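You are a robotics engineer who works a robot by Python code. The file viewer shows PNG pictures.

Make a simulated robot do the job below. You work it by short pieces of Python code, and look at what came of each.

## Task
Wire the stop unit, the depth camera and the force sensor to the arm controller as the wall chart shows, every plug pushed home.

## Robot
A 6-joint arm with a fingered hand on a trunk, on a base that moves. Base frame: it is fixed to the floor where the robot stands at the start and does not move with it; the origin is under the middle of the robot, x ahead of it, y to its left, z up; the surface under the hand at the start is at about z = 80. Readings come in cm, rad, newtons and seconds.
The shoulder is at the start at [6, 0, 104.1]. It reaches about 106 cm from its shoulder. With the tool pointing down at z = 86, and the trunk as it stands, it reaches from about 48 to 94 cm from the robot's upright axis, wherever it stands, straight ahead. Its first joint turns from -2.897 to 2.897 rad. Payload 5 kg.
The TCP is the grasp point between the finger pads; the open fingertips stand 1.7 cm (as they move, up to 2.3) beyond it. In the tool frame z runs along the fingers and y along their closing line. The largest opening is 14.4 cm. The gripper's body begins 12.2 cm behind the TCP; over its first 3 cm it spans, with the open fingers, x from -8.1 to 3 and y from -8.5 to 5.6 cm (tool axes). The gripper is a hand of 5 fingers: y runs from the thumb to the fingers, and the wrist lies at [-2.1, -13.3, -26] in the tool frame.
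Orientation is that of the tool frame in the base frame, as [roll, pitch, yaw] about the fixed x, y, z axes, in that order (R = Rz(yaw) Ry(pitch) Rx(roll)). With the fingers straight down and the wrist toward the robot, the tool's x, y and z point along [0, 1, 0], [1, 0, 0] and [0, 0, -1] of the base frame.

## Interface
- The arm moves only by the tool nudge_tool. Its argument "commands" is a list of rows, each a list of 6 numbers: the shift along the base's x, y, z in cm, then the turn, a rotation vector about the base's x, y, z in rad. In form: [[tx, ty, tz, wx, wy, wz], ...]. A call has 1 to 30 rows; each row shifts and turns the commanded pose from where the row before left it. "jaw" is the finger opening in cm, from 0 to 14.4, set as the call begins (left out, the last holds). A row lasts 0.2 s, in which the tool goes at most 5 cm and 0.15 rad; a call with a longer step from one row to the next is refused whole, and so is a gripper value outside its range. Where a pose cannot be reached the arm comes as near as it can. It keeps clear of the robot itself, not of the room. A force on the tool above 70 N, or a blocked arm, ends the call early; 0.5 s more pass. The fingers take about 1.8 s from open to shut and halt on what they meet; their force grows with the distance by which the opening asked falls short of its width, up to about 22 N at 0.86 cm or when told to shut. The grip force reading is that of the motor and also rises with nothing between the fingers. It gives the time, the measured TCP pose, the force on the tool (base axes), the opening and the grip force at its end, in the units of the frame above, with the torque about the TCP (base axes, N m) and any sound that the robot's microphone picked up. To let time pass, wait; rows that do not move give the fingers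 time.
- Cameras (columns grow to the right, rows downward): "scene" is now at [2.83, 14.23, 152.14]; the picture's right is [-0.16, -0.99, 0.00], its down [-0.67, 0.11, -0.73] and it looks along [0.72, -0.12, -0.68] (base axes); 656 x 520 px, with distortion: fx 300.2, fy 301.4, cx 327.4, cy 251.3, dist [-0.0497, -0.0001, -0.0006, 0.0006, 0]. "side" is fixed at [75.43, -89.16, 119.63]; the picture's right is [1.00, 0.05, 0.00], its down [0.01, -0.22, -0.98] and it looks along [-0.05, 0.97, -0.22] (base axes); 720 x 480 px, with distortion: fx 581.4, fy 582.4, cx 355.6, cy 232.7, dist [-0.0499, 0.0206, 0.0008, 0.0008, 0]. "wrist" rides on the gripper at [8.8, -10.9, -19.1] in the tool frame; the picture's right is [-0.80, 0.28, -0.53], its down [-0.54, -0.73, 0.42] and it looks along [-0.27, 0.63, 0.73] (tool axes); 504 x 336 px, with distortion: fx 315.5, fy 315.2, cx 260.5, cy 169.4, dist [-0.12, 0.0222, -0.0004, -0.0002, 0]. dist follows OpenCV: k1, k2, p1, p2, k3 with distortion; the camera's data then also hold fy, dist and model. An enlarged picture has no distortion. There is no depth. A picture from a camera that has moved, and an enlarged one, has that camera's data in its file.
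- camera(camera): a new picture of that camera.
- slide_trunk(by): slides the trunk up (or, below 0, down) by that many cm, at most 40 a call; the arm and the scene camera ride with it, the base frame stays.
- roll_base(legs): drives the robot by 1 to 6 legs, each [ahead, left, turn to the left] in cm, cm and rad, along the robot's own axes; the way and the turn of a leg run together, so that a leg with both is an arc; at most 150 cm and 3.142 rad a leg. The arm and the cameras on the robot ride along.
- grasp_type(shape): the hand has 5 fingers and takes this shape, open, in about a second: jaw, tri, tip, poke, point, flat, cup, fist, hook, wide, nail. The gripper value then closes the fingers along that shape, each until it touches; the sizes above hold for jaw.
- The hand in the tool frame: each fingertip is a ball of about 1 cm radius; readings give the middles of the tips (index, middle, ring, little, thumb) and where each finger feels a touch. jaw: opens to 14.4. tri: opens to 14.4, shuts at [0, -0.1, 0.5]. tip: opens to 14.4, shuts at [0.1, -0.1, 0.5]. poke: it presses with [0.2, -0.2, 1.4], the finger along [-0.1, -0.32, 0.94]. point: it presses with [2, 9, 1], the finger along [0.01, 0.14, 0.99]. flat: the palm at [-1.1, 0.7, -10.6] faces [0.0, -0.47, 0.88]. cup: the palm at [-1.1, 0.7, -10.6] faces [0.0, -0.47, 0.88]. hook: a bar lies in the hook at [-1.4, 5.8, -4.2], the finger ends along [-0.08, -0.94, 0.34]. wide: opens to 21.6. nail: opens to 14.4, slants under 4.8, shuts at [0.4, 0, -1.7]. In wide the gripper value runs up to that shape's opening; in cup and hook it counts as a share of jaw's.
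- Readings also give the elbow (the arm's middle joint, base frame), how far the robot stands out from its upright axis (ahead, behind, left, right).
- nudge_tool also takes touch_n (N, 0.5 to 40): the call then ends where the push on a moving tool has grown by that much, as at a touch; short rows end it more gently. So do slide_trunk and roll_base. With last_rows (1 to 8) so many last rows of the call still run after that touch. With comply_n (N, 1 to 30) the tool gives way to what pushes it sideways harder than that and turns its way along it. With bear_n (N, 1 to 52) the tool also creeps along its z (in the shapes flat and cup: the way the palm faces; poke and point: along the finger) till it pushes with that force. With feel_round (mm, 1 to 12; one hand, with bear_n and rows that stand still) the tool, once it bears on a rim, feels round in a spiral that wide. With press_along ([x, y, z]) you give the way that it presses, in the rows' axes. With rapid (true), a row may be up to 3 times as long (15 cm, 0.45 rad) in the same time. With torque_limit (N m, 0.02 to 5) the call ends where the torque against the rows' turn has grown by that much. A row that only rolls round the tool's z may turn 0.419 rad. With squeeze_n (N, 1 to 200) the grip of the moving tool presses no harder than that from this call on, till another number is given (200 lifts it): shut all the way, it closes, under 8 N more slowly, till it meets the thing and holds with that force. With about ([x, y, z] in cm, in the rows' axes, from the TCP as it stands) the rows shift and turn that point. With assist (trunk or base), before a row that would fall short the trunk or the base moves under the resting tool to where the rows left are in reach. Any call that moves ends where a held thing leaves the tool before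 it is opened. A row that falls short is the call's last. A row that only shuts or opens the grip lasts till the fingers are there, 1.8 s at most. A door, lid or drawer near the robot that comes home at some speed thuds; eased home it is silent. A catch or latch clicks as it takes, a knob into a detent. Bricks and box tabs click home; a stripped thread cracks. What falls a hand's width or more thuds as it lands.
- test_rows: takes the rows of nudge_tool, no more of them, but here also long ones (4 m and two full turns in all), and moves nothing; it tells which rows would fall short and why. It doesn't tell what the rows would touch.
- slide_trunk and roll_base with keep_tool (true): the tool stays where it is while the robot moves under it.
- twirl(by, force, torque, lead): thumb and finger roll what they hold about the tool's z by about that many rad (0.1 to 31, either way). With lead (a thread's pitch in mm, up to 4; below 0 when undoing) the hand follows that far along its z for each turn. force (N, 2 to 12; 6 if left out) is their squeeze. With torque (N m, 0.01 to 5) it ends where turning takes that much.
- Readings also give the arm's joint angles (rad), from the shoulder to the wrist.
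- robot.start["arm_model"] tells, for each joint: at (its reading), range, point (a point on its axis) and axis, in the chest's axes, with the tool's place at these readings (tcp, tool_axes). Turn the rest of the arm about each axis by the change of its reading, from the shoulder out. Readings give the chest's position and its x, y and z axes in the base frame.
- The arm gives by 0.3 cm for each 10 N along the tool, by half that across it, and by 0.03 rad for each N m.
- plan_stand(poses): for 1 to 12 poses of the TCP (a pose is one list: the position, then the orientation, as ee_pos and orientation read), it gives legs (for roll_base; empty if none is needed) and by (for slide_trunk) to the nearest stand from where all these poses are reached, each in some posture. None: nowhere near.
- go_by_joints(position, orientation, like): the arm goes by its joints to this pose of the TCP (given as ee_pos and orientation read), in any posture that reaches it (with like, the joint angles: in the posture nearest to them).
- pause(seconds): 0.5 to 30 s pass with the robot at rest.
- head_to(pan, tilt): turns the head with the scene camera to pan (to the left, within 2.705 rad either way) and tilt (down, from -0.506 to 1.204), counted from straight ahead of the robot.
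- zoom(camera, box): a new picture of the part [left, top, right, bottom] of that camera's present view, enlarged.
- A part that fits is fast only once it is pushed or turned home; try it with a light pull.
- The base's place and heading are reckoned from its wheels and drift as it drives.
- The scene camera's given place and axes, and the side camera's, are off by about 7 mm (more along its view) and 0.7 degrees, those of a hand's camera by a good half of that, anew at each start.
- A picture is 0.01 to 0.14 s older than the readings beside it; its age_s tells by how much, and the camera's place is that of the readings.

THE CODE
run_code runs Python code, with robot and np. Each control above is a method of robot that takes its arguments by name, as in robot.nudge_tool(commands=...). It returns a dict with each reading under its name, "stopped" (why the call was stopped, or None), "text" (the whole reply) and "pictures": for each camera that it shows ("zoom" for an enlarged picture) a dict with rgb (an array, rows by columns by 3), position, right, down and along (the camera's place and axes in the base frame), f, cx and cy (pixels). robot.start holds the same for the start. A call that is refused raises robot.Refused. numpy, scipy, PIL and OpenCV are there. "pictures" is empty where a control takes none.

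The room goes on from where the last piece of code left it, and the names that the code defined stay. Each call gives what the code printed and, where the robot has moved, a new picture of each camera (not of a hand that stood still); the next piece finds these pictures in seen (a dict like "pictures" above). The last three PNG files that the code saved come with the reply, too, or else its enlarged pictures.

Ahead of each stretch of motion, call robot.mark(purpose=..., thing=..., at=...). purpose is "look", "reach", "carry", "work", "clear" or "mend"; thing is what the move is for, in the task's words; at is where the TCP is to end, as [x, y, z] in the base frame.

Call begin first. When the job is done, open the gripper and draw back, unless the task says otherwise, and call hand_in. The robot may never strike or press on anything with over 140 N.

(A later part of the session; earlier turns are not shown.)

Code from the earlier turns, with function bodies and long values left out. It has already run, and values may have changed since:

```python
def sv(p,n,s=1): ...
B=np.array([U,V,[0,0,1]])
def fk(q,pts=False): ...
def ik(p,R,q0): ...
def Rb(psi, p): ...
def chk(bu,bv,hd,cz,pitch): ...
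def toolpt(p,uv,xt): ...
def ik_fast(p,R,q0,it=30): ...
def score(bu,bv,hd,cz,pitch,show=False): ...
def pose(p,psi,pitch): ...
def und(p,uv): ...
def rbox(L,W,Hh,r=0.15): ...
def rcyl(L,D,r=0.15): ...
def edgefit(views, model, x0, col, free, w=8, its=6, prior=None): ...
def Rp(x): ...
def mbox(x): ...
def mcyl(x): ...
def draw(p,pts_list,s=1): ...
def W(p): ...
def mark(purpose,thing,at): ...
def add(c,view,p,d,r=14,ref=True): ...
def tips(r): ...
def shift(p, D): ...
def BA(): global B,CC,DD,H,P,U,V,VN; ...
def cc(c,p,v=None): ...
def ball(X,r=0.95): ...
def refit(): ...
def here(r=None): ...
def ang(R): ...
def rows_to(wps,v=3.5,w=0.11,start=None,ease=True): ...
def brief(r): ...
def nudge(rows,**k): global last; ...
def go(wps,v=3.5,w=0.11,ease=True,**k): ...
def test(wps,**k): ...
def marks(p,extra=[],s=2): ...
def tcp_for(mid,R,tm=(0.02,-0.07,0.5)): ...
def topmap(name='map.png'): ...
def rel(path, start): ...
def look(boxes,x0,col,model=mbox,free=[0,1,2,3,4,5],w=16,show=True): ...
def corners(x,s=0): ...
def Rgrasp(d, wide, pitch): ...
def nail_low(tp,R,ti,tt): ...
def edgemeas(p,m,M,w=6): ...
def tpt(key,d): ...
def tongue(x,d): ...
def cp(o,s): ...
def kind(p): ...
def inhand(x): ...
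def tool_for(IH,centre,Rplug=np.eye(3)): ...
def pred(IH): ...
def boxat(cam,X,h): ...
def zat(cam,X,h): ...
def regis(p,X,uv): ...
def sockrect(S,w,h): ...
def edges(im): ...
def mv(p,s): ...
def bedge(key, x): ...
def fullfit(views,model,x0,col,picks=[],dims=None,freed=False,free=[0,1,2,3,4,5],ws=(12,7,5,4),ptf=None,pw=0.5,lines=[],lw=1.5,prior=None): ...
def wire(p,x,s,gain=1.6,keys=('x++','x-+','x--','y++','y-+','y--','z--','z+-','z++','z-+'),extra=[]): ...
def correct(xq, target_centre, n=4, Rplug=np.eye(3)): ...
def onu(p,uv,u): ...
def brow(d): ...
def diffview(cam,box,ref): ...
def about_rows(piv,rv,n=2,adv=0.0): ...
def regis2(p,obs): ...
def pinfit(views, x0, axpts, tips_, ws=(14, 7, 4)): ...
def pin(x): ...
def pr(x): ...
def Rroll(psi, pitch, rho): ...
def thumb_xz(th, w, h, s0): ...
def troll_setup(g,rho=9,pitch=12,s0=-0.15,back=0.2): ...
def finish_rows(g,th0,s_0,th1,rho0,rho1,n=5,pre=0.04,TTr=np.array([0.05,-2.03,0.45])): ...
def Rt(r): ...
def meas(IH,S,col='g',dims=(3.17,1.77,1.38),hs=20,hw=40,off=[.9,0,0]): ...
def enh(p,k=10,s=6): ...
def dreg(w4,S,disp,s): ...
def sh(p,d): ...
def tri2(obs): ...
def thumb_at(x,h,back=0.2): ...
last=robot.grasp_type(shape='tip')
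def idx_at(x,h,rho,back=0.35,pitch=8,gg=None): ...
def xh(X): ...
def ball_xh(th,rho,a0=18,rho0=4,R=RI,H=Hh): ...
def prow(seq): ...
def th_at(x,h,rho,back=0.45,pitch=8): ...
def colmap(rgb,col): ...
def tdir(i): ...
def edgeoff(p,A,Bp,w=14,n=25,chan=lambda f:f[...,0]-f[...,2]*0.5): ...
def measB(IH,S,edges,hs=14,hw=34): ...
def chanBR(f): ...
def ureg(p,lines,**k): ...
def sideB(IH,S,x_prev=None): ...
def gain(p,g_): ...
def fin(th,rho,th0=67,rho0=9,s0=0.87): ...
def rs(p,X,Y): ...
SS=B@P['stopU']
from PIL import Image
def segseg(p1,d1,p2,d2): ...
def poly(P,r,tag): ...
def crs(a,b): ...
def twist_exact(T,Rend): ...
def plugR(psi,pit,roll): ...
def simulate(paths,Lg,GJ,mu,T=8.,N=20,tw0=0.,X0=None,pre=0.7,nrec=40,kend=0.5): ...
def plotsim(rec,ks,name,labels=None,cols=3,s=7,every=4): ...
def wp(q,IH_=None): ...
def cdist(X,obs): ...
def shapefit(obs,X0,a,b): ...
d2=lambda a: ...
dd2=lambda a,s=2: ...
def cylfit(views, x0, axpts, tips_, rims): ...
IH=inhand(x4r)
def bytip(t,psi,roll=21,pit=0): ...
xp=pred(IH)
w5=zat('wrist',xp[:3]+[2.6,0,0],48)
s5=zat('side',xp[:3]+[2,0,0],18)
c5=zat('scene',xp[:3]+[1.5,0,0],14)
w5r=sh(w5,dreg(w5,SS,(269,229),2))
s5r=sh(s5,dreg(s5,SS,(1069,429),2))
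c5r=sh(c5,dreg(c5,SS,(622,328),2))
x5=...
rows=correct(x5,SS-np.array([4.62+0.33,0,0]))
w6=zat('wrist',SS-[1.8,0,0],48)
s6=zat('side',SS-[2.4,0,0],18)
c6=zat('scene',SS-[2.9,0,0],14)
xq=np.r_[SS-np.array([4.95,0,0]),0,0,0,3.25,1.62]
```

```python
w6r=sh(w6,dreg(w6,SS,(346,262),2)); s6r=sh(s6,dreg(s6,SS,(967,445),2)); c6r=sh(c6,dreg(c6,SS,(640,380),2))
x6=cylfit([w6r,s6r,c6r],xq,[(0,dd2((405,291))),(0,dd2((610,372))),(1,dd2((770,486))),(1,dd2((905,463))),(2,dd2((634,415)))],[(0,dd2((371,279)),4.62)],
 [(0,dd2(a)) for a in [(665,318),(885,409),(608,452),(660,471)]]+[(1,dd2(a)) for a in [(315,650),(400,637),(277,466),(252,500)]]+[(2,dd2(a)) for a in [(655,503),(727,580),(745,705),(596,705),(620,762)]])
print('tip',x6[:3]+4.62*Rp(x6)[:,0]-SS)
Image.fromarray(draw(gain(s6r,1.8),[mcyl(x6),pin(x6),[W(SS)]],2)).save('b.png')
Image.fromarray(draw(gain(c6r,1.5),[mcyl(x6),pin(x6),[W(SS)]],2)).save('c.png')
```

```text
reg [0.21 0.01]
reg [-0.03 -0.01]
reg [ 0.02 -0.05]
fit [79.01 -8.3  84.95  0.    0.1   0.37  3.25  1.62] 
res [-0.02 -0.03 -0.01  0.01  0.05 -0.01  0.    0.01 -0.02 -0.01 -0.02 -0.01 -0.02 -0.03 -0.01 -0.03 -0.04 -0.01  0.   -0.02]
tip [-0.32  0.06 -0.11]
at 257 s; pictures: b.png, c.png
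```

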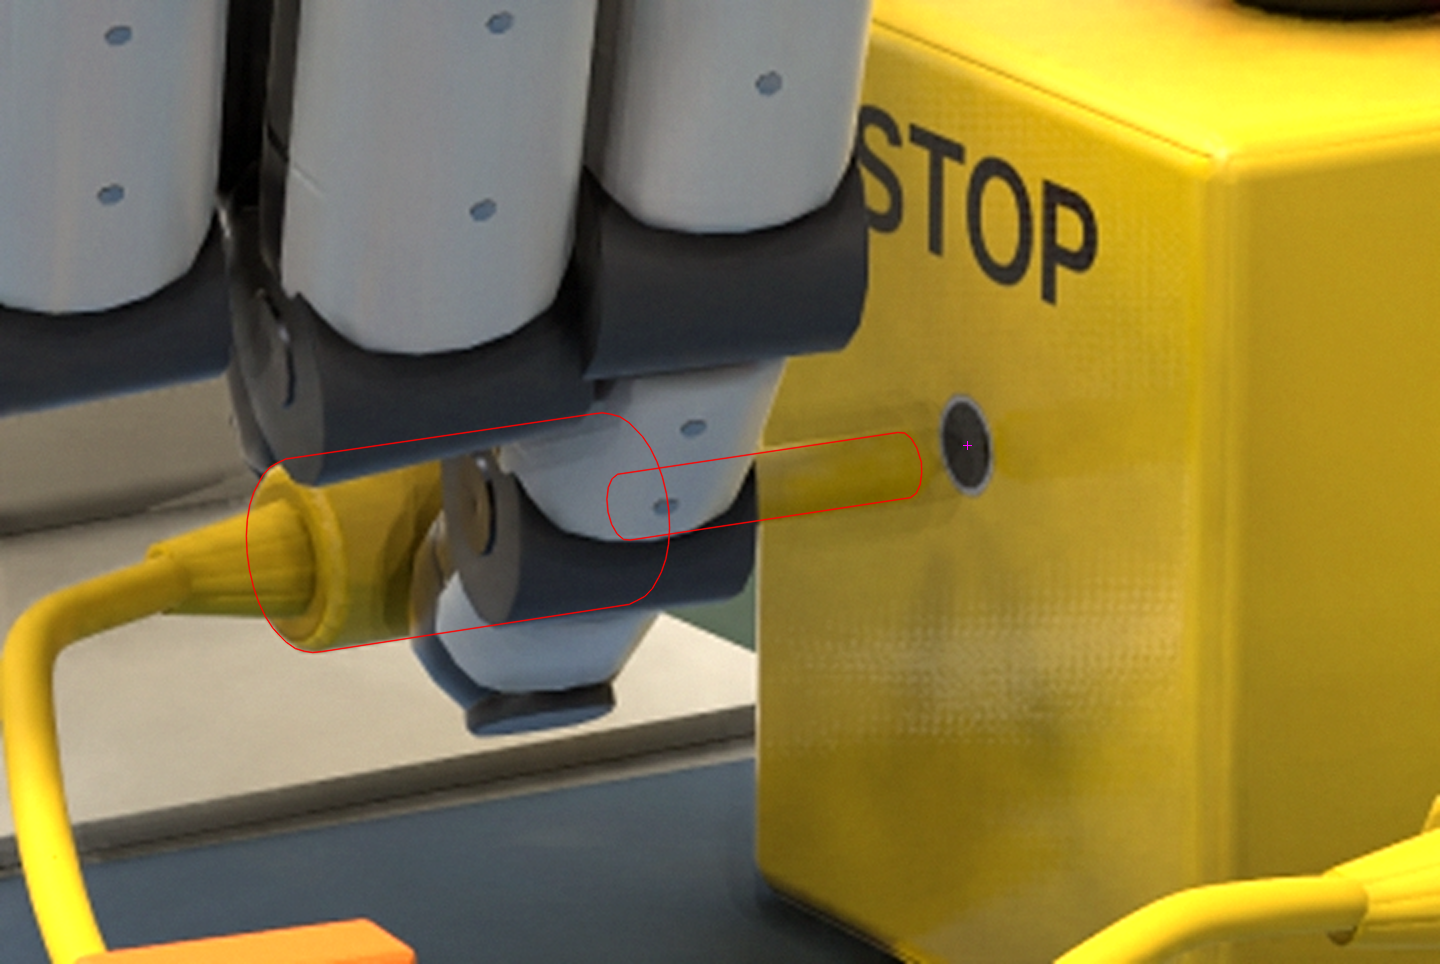

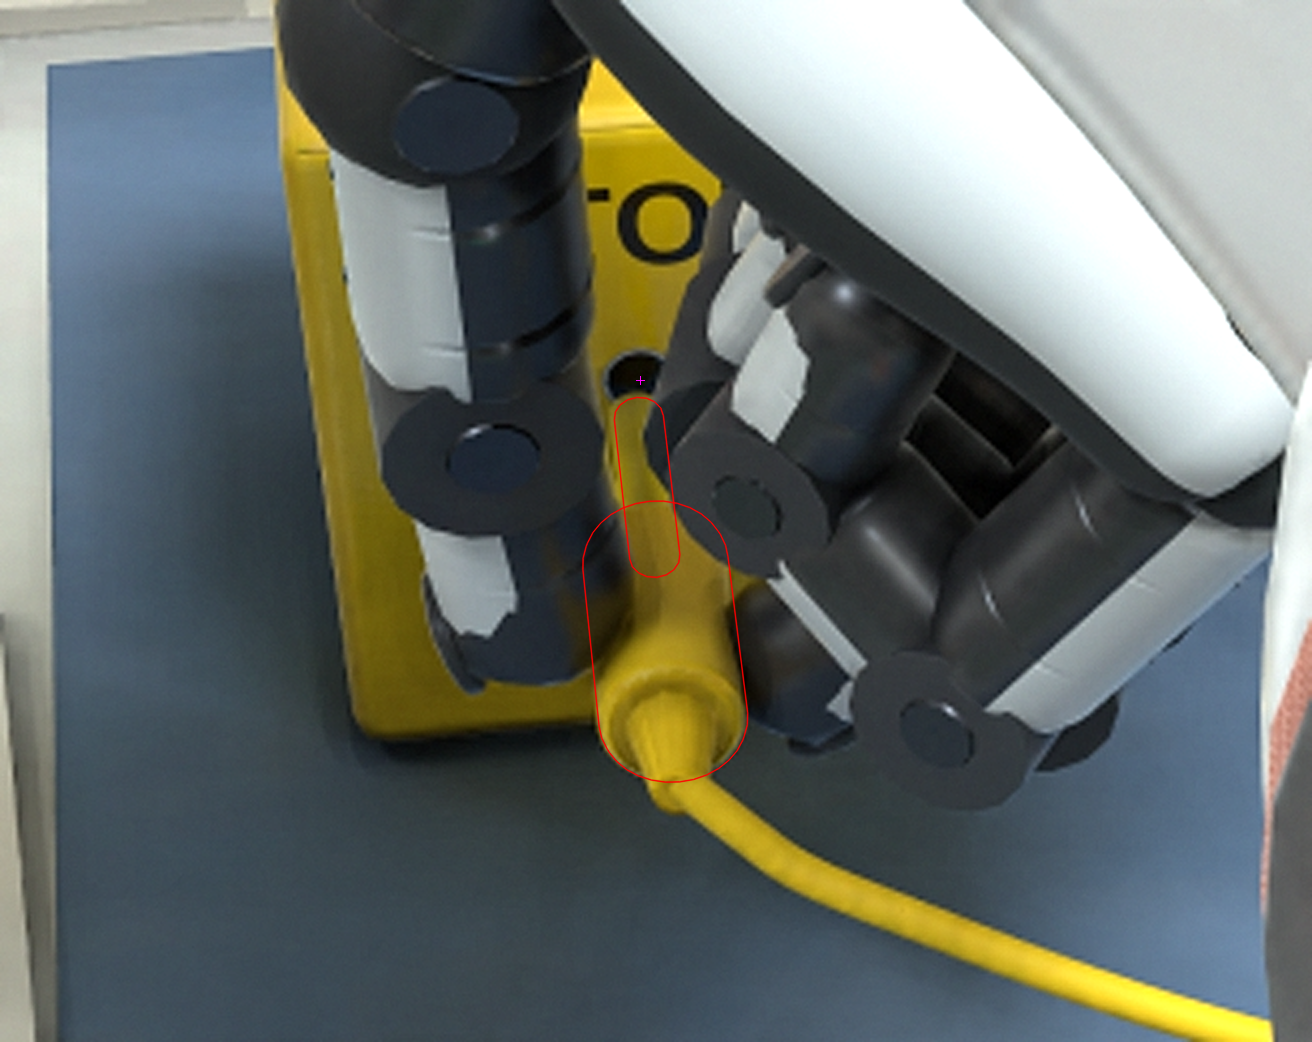

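```python
pS=here()[0].copy()
rows=[brow((0.05,-0.04,0.06)),brow((0.08,-0.03,0.04))]+[brow((0.1,0,0))]*5+[brow((0.15,0,0))]*11
nudge(rows,touch_n=4.5)
print(here()[0]-pS); print(last['text'])
w7=zat('wrist',SS-[1.8,0,0],48); s7=zat('side',SS-[2.4,0,0],18); c7=zat('scene',SS-[2.9,0,0],14)
sv(gain(w7,1.6),'a.png',2); sv(gain(s7,1.8),'b.png',2); sv(gain(c7,1.5),'c.png',2)
```

```text
t 260.9 stop stopped in row 17: the force on the tool changed by as much as was asked; the commanded pose now lies on the row's line, as far along as the tool got | p [80.36 -8.83 85.85] ang [ -2.62  12.44 -19.88] F [2.43 0.49 0.4 ] w 1.36 gf 16.0
   tips [0.03, 1.47, 0.5] [0.08, -1.68, 0.38] q [-0.283, 0.658, 0.0, 1.028, -0.857, 1.67, 1.555]
   > touch: [[0.04, 0.72, 0.69], -, -, -, [-0.04, -0.79, 0.66]]
   > joints allow a turn about the tool's z of: [0.524, -1.222]
   > stopped in row 17: the force on the tool changed by as much as was asked; the commanded pose now lies on the row's line, as far along as the tool got
[ 1.7  -0.13  0.22]
t: 260.9
ee_pos: [72.86, 35.03, 85.85]
orientation: [-2.787, -0.204, 0.437]
ft_force: [1.8, 1.7, 0.4]
moment: [0.04, -0.02, 0.01]
gripper_width: 1.36
grasp_force: 16.0
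shape: tip
fingertips: [[0.03, 1.47, 0.5], [-1.26, -0.27, -8.41], [-3.5, -0.57, -9.33], [-5.32, -0.74, -10.05], [0.08, -1.68, 0.38]]
touch: [[0.04, 0.72, 0.69], -, -, -, [-0.04, -0.79, 0.66]]
joint angles: [-0.283, 0.658, 0.0, 1.028, -0.857, 1.67, 1.555]
elbow: [36.68, 4.04, 114.47]
joints allow a turn about the tool's z of: [0.524, -1.222]
trunk travel left (down, up): [-30.1, 28.9]
robot x, y, heading: [14.92, -17.94, 0.553]
stands out: [83.0, 31.9, 31.9, 31.9]
chest position: [15.23, -17.73, 89.09]
chest axes: [[0.8472, 0.5312, -0.0017], [-0.5312, 0.8472, -0.0009], [0.0009, 0.0017, 1.0]]
head pan, tilt: [-0.159, 0.75]
stopped in row 17: the force on the tool changed by as much as was asked; the commanded pose now lies on the row's line, as far along as the tool got
at 261 s; pictures: scene, wrist, side, a.png, b.png, c.png
```

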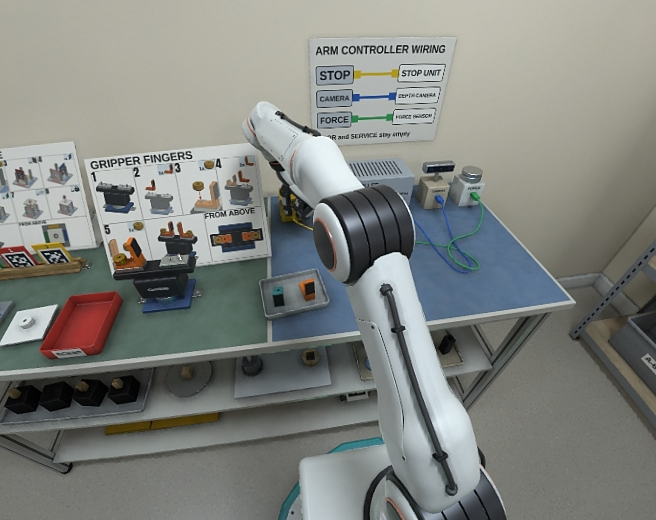

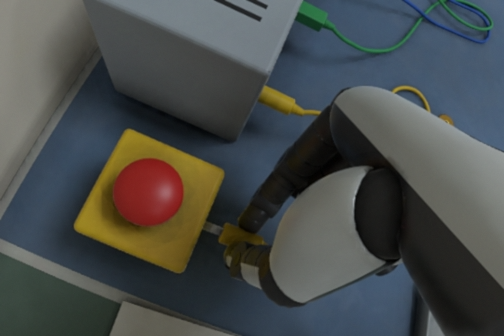

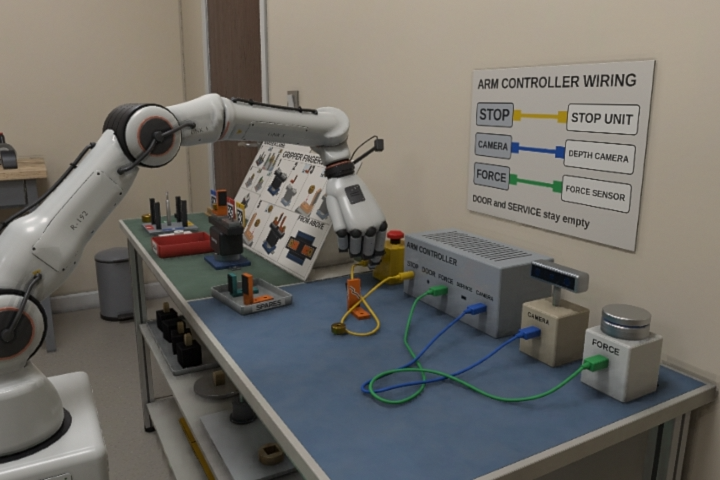

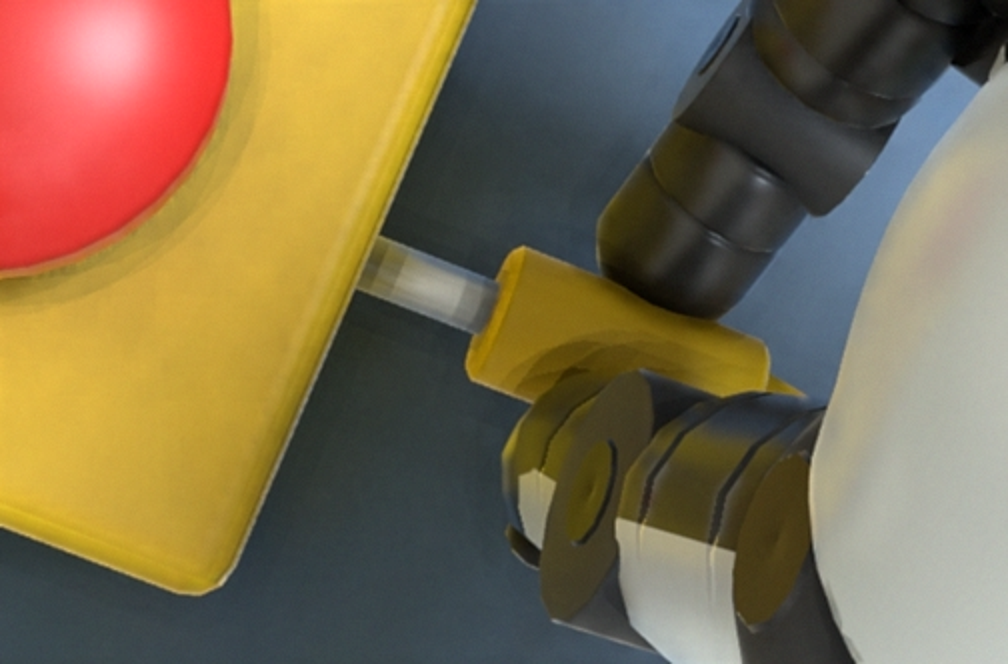

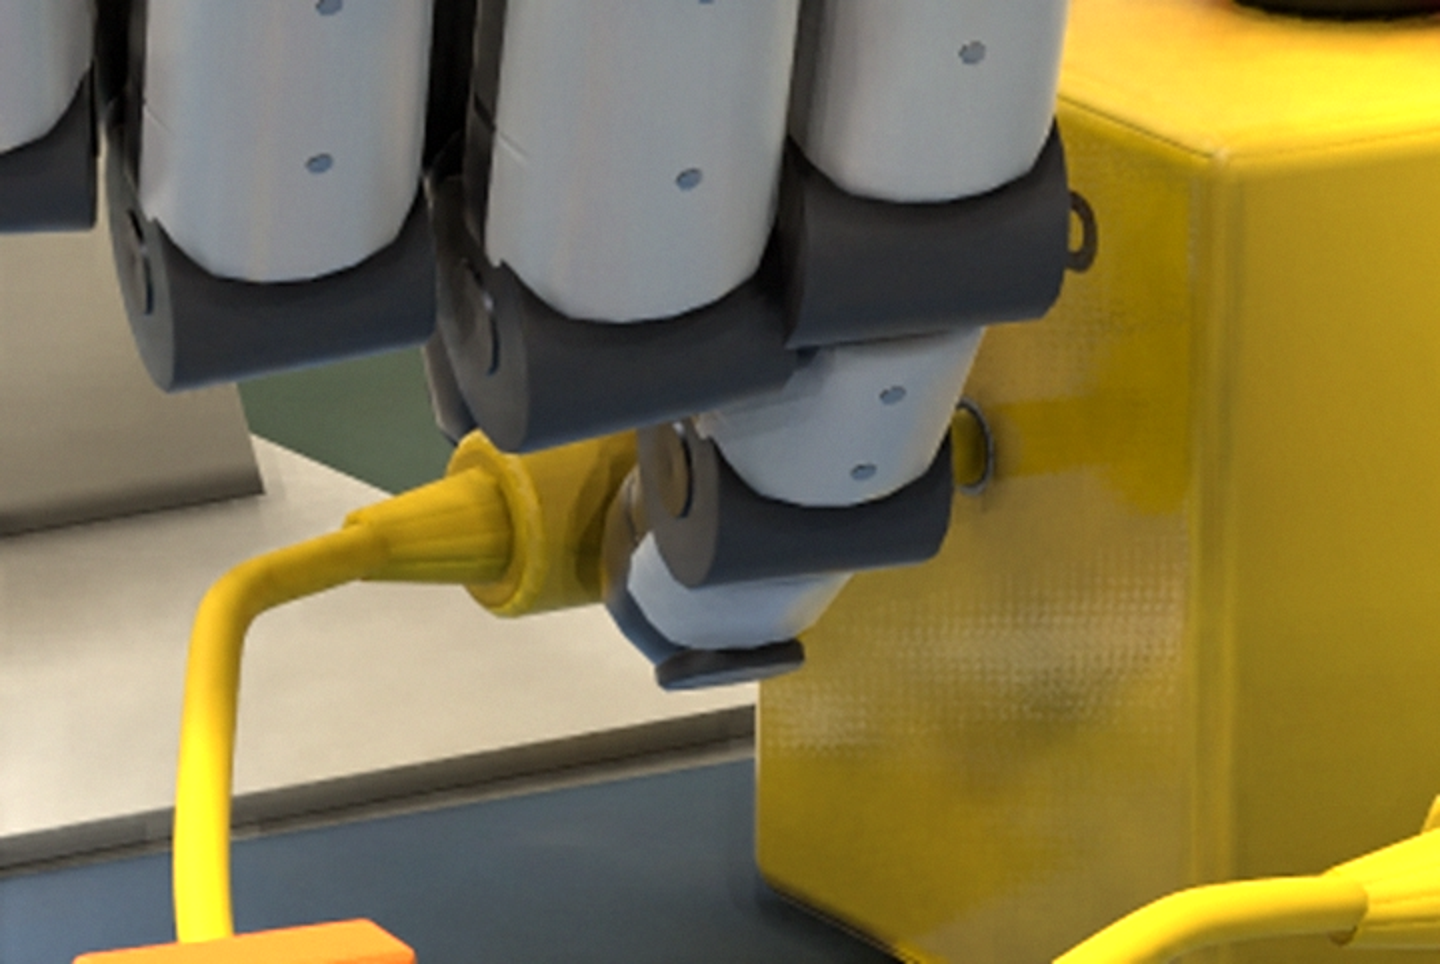

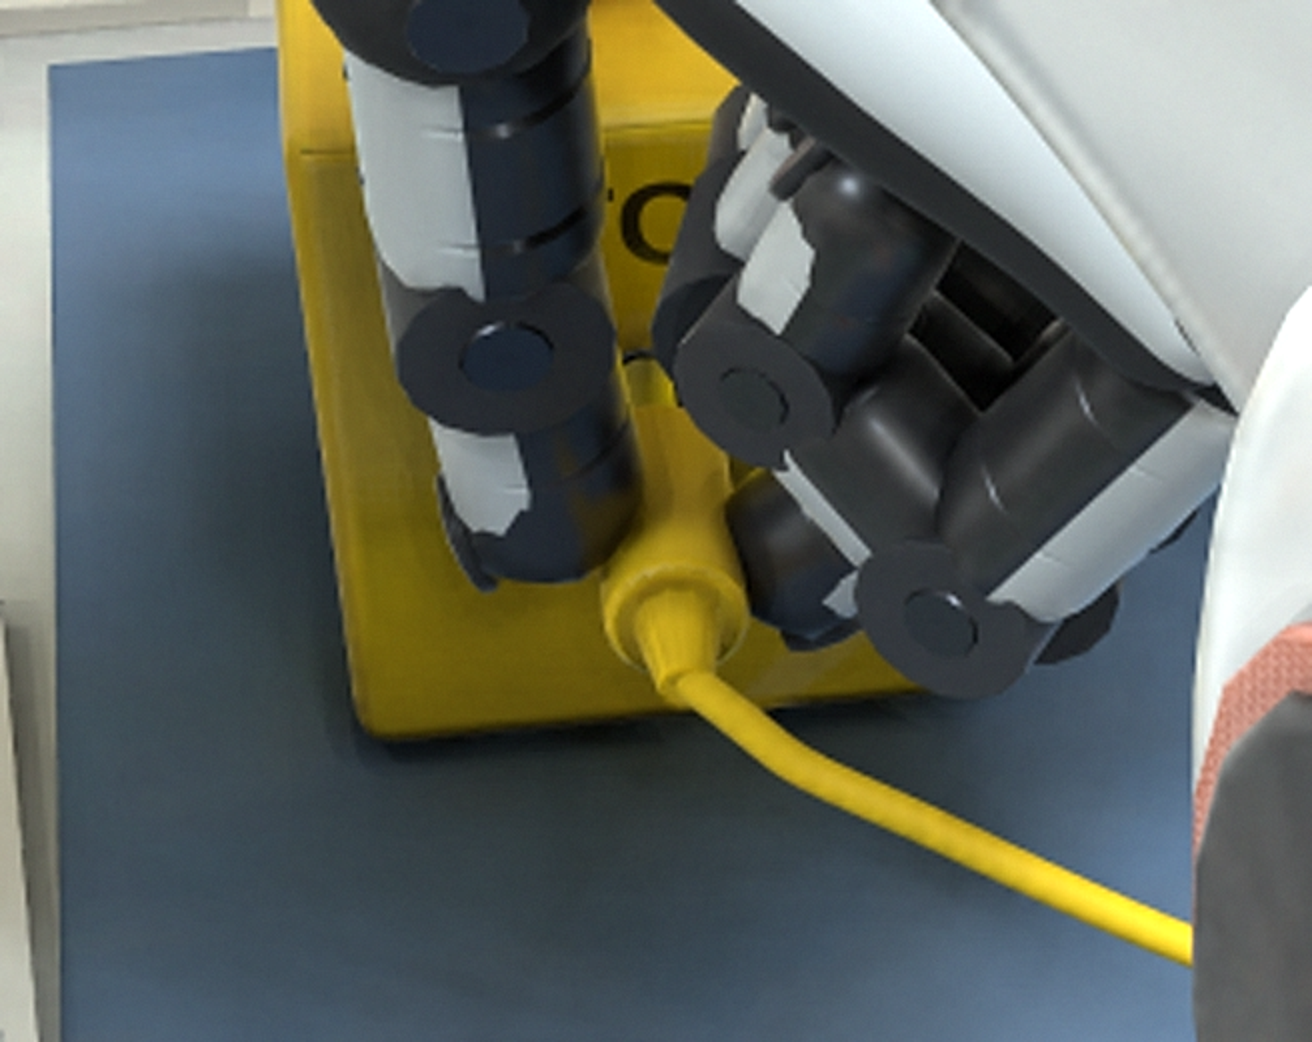

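```python
pS=here()[0].copy()
nudge([brow((0.1,0,-0.01))]*9,touch_n=10,squeeze_n=200)
print(here()[0]-pS); print(last['text'])
w8=zat('wrist',SS-[1.8,0,0],48); s8=zat('side',SS-[2.4,0,0],18); c8=zat('scene',SS-[2.9,0,0],14)
sv(gain(w8,1.6),'a.png',2); sv(gain(s8,1.8),'b.png',2); sv(gain(c8,1.5),'c.png',2)
```

```text
t 263.2 stop None | p [80.83 -8.75 85.95] ang [ -2.76  12.38 -19.88] F [-5.48 -0.47 -0.3 ] w 1.17 gf 21.1
   tips [0.03, 1.47, 0.5] [0.03, -1.6, 0.36] q [-0.281, 0.682, 0.0, 0.99, -0.864, 1.693, 1.539]
   > touch: [[0.08, 0.66, 0.76], -, -, -, [0.08, -0.83, 0.64]]
   > joints allow a turn about the tool's z of: [0.349, -1.222]
[0.47 0.08 0.1 ]
t: 263.2
ee_pos: [73.22, 35.35, 85.95]
orientation: [-2.787, -0.203, 0.435]
ft_force: [-4.4, -3.3, -0.3]
moment: [-0.01, 0.01, -0.02]
gripper_width: 1.17
grasp_force: 21.1
shape: tip
fingertips: [[0.03, 1.47, 0.5], [-1.26, -0.27, -8.41], [-3.5, -0.57, -9.33], [-5.32, -0.74, -10.05], [0.03, -1.6, 0.36]]
touch: [[0.08, 0.66, 0.76], -, -, -, [0.08, -0.83, 0.64]]
joint angles: [-0.281, 0.682, 0.0, 0.99, -0.864, 1.693, 1.539]
elbow: [37.04, 4.11, 114.4]
joints allow a turn about the tool's z of: [0.349, -1.222]
trunk travel left (down, up): [-30.1, 28.9]
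robot x, y, heading: [14.91, -17.94, 0.553]
stands out: [83.5, 31.9, 31.9, 31.9]
chest position: [15.19, -17.76, 89.09]
chest axes: [[0.8472, 0.5312, -0.0012], [-0.5312, 0.8472, -0.0008], [0.0006, 0.0013, 1.0]]
head pan, tilt: [-0.159, 0.75]
at 263 s; pictures: scene, wrist, side, a.png, b.png, c.png
```

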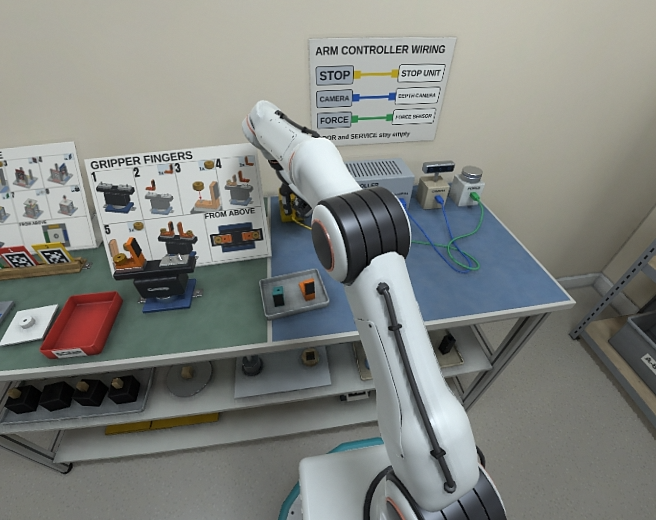

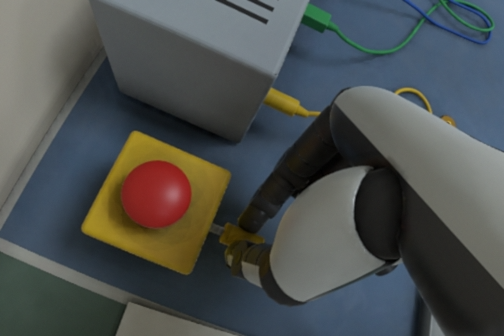

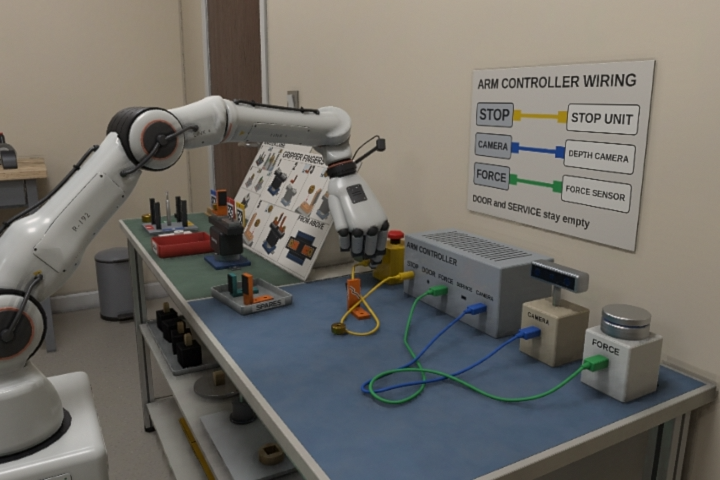

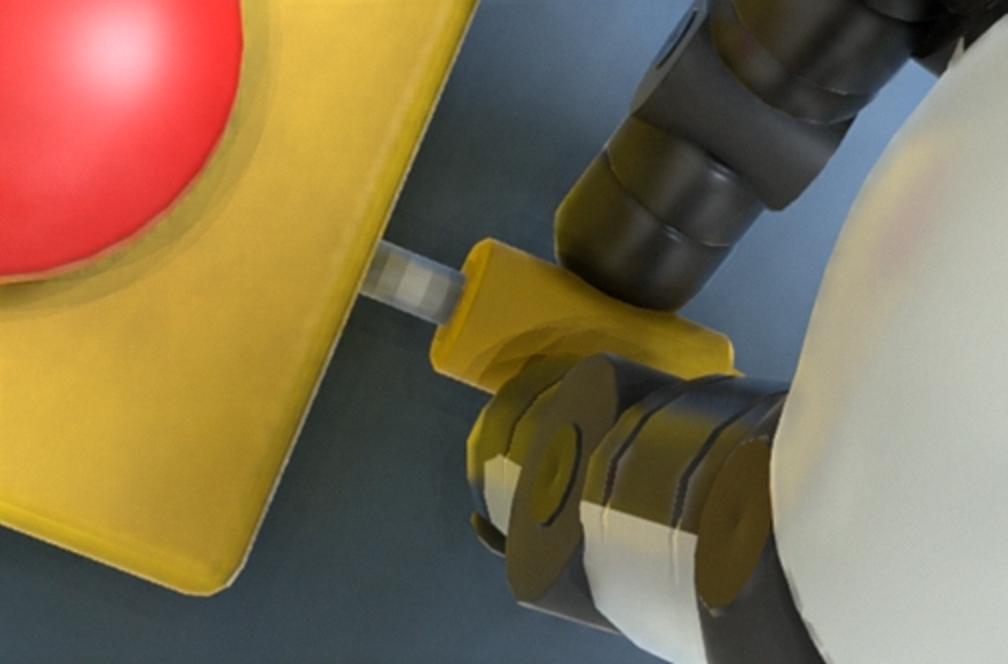

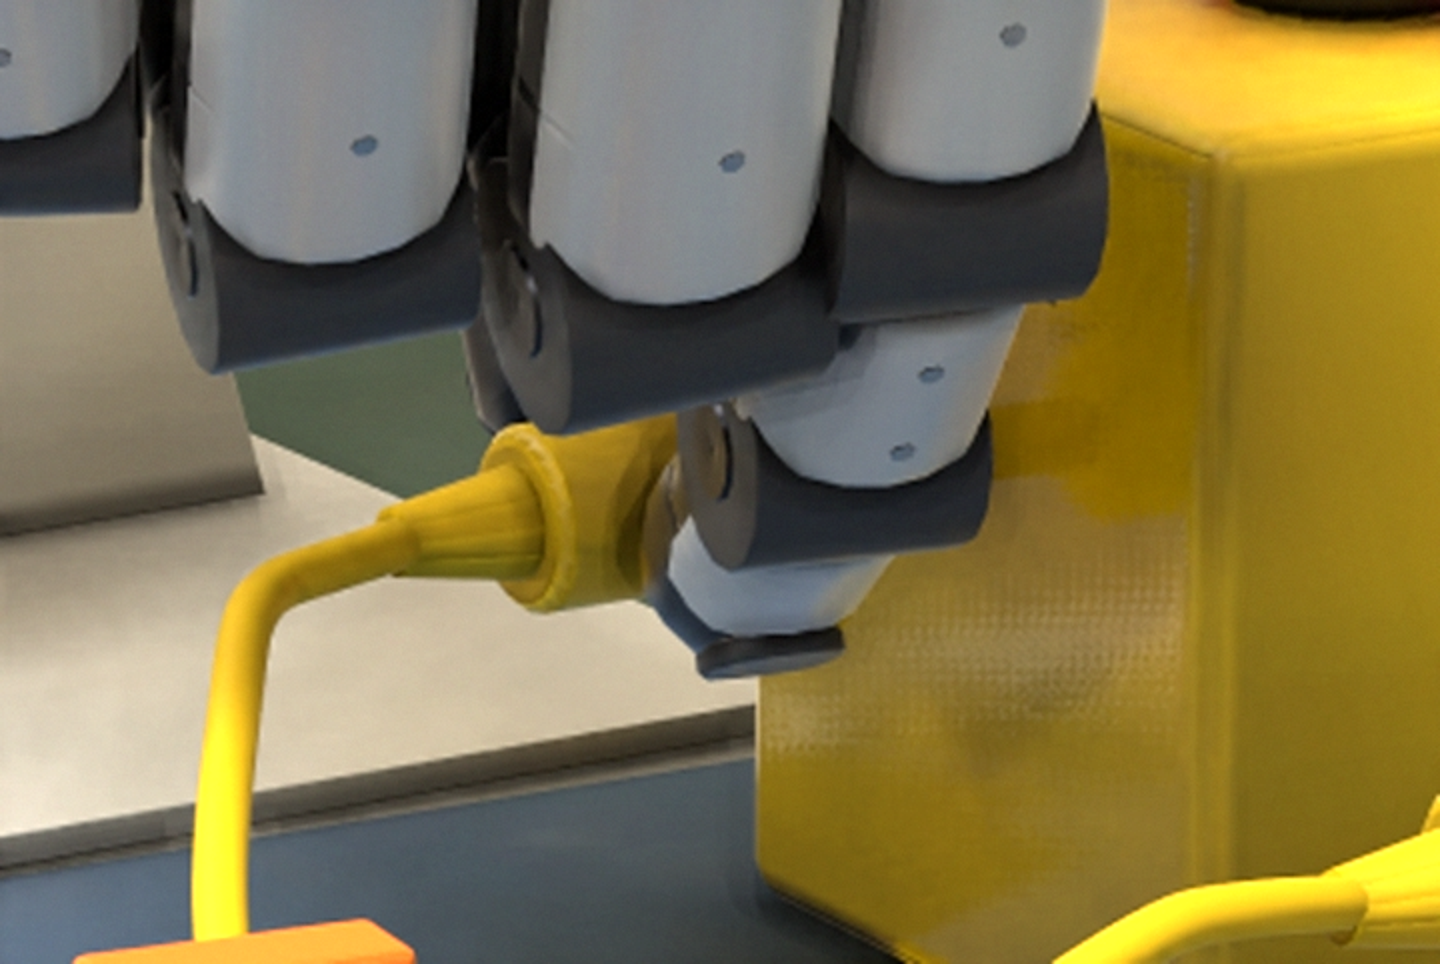

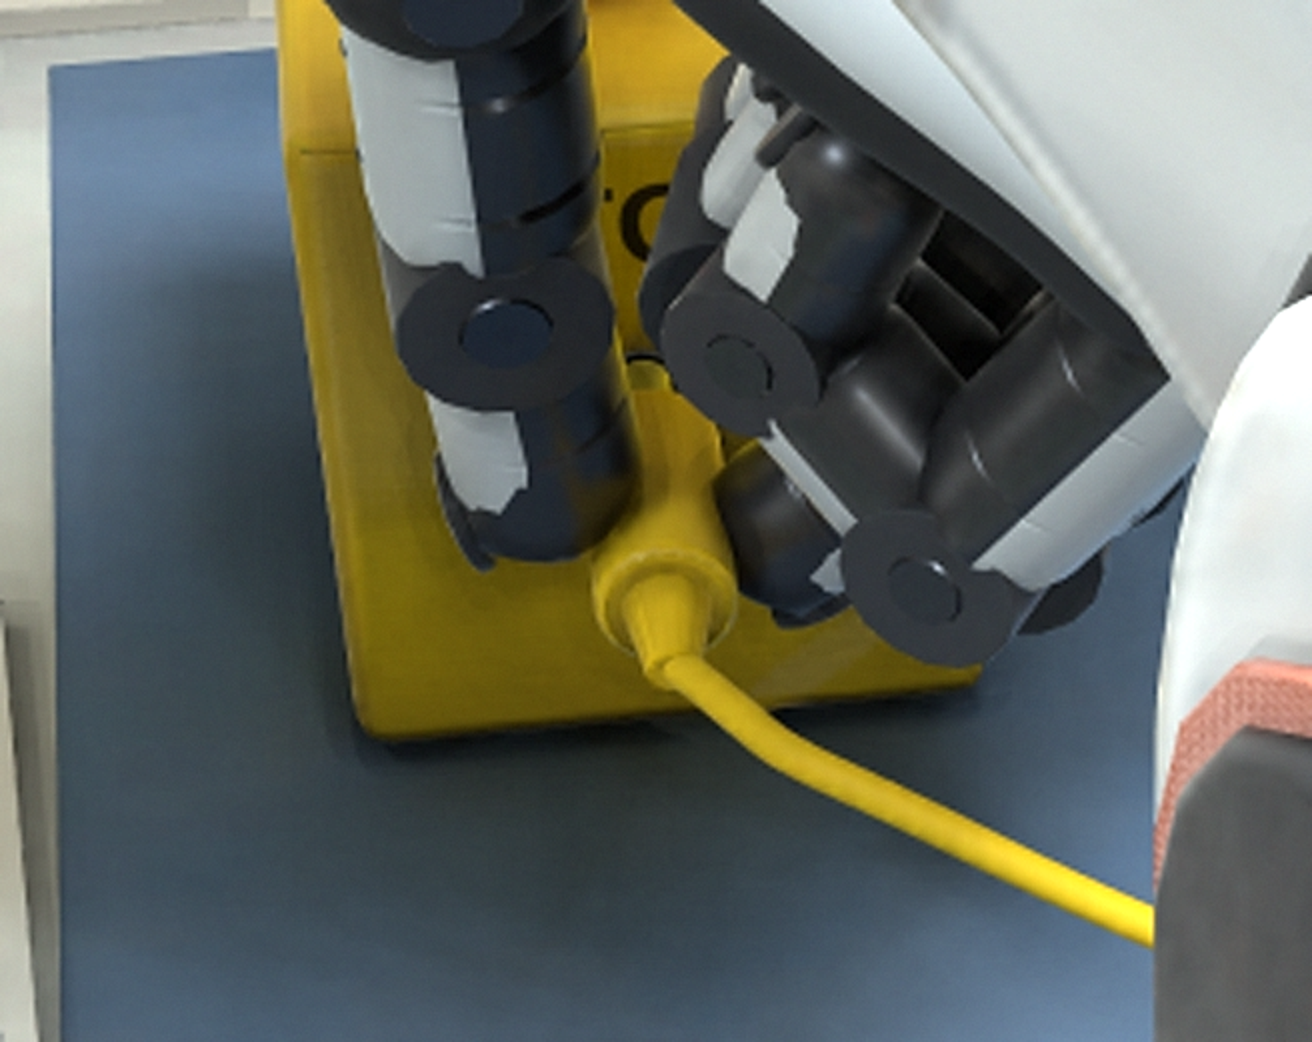

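```python
T=tips(last)@B.T; m=(T[0]+T[4])/2; print(T[0],T[4],m, m-SS)
p,R=here()
ez=R[:,2].copy(); ez[0]=0; ez/=np.linalg.norm(ez); offz=(SS-m)@ez; print('off axis along the fingers',offz, 'sideways',(SS-m)@np.cross(ez,[1,0,0]))
dz=ez*np.clip(offz,0.35,0.55)
mark('work','yellow plug into the stop unit',p+dz+np.array([1.0,0,0]))
nudge([brow((-0.2,0,0)),[0]*6,brow(dz*.6+np.array([-.08,0,0])),brow(dz*.4)],jaw=2.4)
T=tips(last)@B.T; m=(T[0]+T[4])/2; print(T[0],T[4],m-SS)
w9=zat('wrist',SS-[1.8,0,0],48); s9=zat('side',SS-[2.4,0,0],18); c9=zat('scene',SS-[2.9,0,0],14)
sv(gain(w9,1.6),'a.png',2); sv(gain(s9,1.8),'b.png',2); sv(gain(c9,1.5),'c.png',2)
```

```text
[80.91 -9.97 85.  ] [81.02 -7.13 86.17] [80.97 -8.55 85.58] [-2.98 -0.21  0.54]
off axis along the fingers 0.5771374911141324 sideways -0.02523436693928597
t 264.5 stop None | p [80.71 -8.53 85.23] ang [ -2.62  12.44 -19.88] F [-0.97 -0.81 -0.3 ] w 2.66 gf 0.1
   tips [0.01, 2.38, 0.7] [-0.03, -2.24, 0.4] q [-0.284, 0.677, 0.0, 1.009, -0.857, 1.672, 1.557]
   > joints allow a turn about the tool's z of: [0.349, -1.222]
[ 80.78 -10.54  83.78] [80.87 -6.29 85.62] [-3.12 -0.08 -0.35]
at 265 s; pictures: scene, wrist, side, a.png, b.png, c.png
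```

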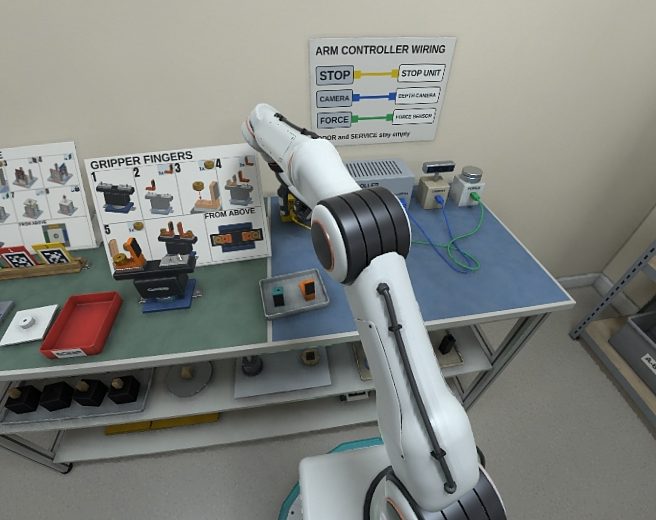

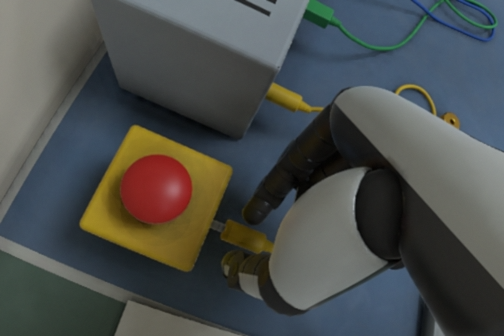

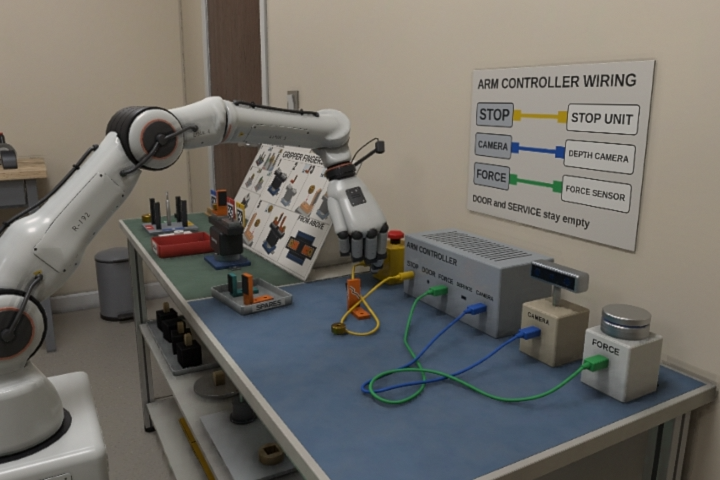

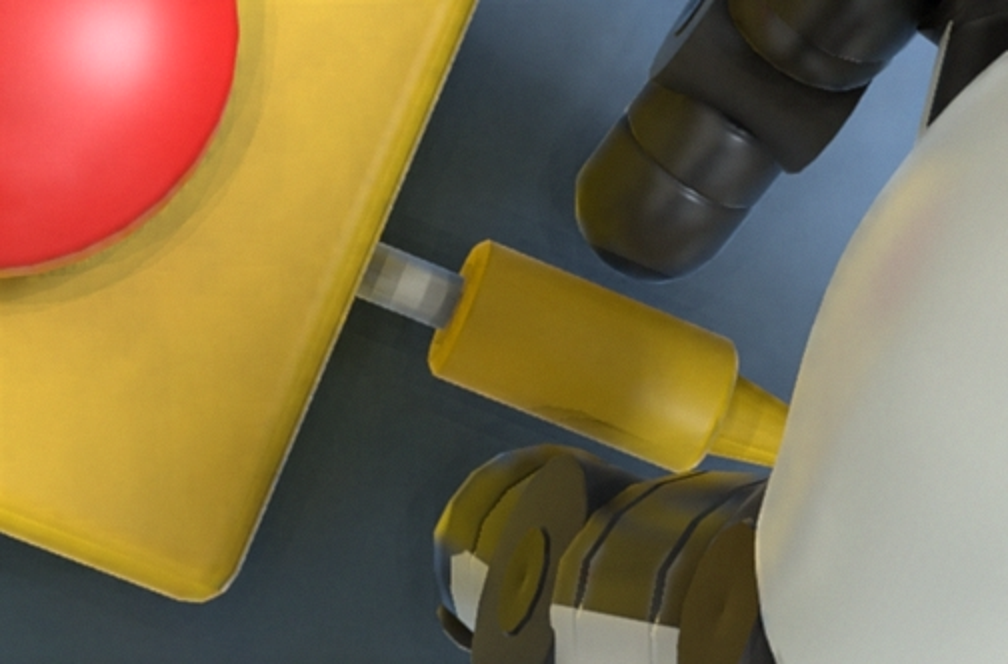

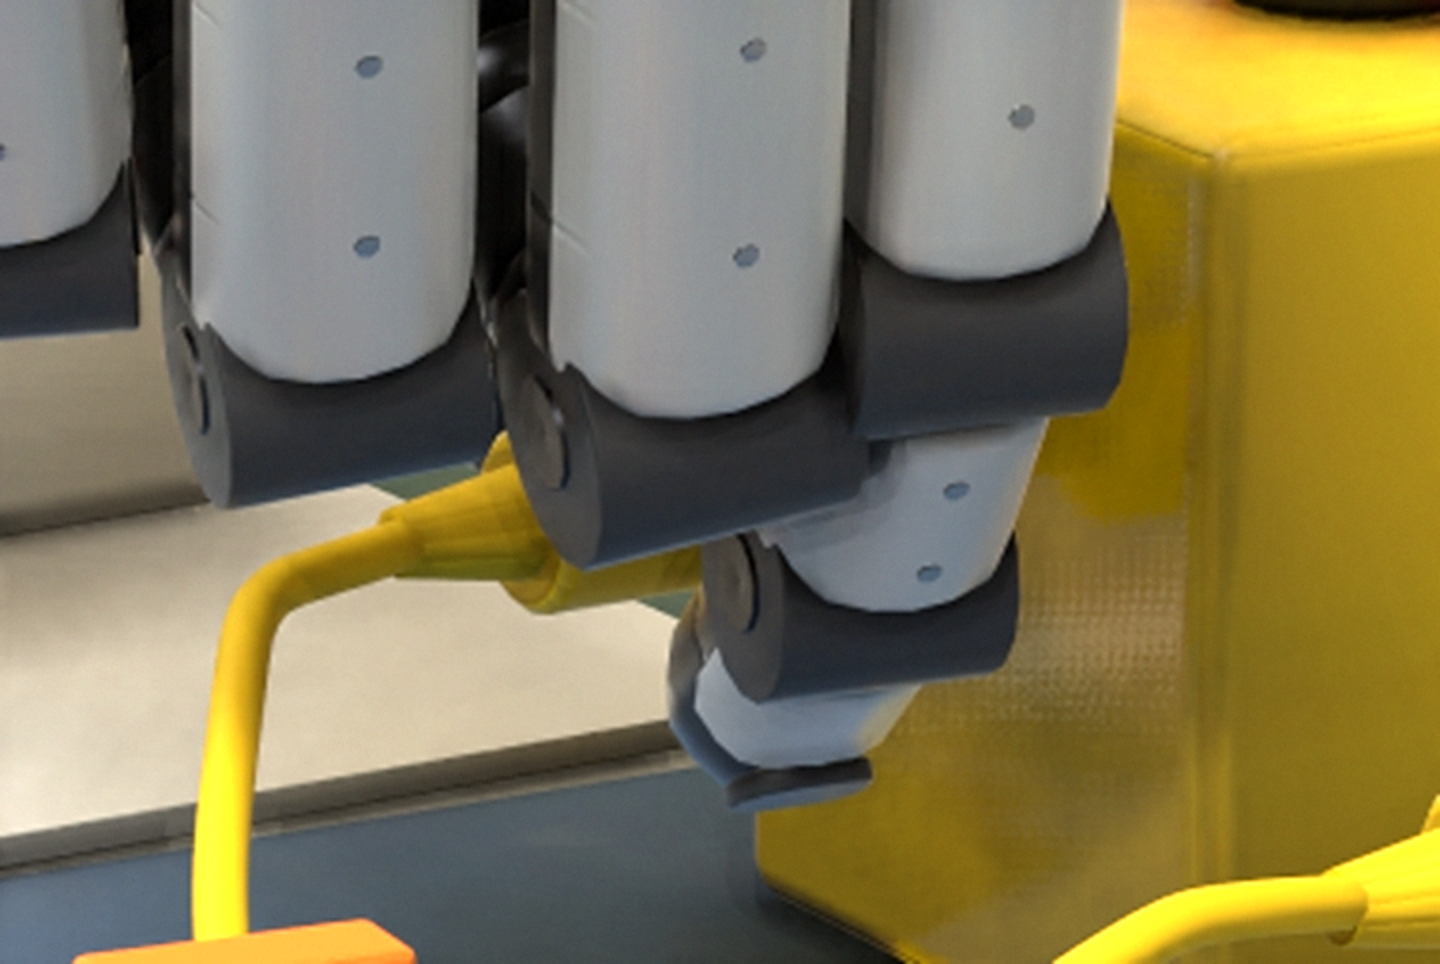

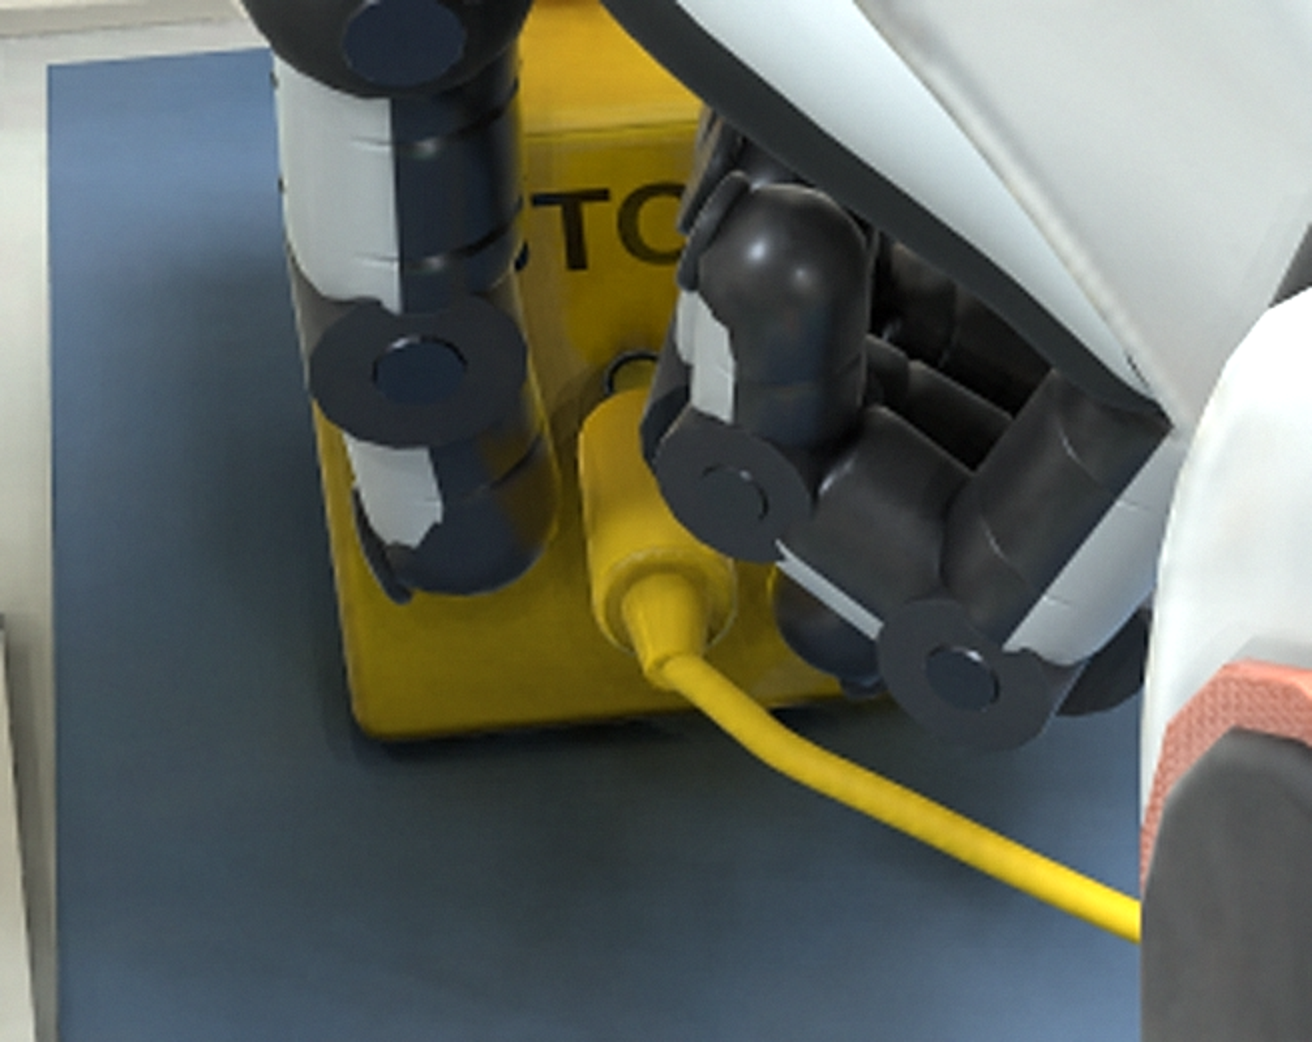

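```python
nudge([brow(-ez*0.06),[0]*6,[0]*6],jaw=0,squeeze_n=200)
T=tips(last)@B.T; m=(T[0]+T[4])/2; print(T[0],T[4],m-SS); print(last['text'])
```

```text
t 266.4 stop None | p [80.68 -8.53 85.27] ang [ -2.62  12.44 -19.88] F [-0.42 -0.68  0.  ] w 1.21 gf 22.9
   tips [0.15, 1.47, 0.52] [0.02, -1.6, 0.47] q [-0.284, 0.677, 0.0, 1.009, -0.859, 1.674, 1.555]
   > mean force: [-1.56, -1.33, -0.12]
   > touch: [[0.09, 0.73, 0.5], -, -, -, [0.02, -0.78, 0.37]]
   > joints allow a turn about the tool's z of: [0.349, -1.222]
[80.88 -9.76 84.32] [80.87 -6.88 85.39] [-3.07  0.02 -0.19]
t: 266.4
ee_pos: [72.97, 35.45, 85.27]
orientation: [-2.787, -0.204, 0.437]
ft_force: [0.0, -0.8, 0.0]
mean force: [-1.56, -1.33, -0.12]
moment: [-0.02, 0.0, 0.02]
gripper_width: 1.21
grasp_force: 22.9
shape: tip
fingertips: [[0.15, 1.47, 0.52], [-1.25, -0.44, -8.02], [-3.49, -0.91, -9.08], [-5.11, -0.95, -9.74], [0.02, -1.6, 0.47]]
touch: [[0.09, 0.73, 0.5], -, -, -, [0.02, -0.78, 0.37]]
joint angles: [-0.284, 0.677, 0.0, 1.009, -0.859, 1.674, 1.555]
elbow: [36.79, 4.24, 114.43]
joints allow a turn about the tool's z of: [0.349, -1.222]
trunk travel left (down, up): [-30.1, 28.9]
robot x, y, heading: [14.92, -17.94, 0.553]
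stands out: [83.4, 31.9, 31.9, 31.9]
chest position: [15.22, -17.74, 89.09]
chest axes: [[0.8472, 0.5313, -0.0016], [-0.5313, 0.8472, -0.0009], [0.0008, 0.0016, 1.0]]
head pan, tilt: [-0.159, 0.75]
at 266 s; pictures: scene, wrist, side
```

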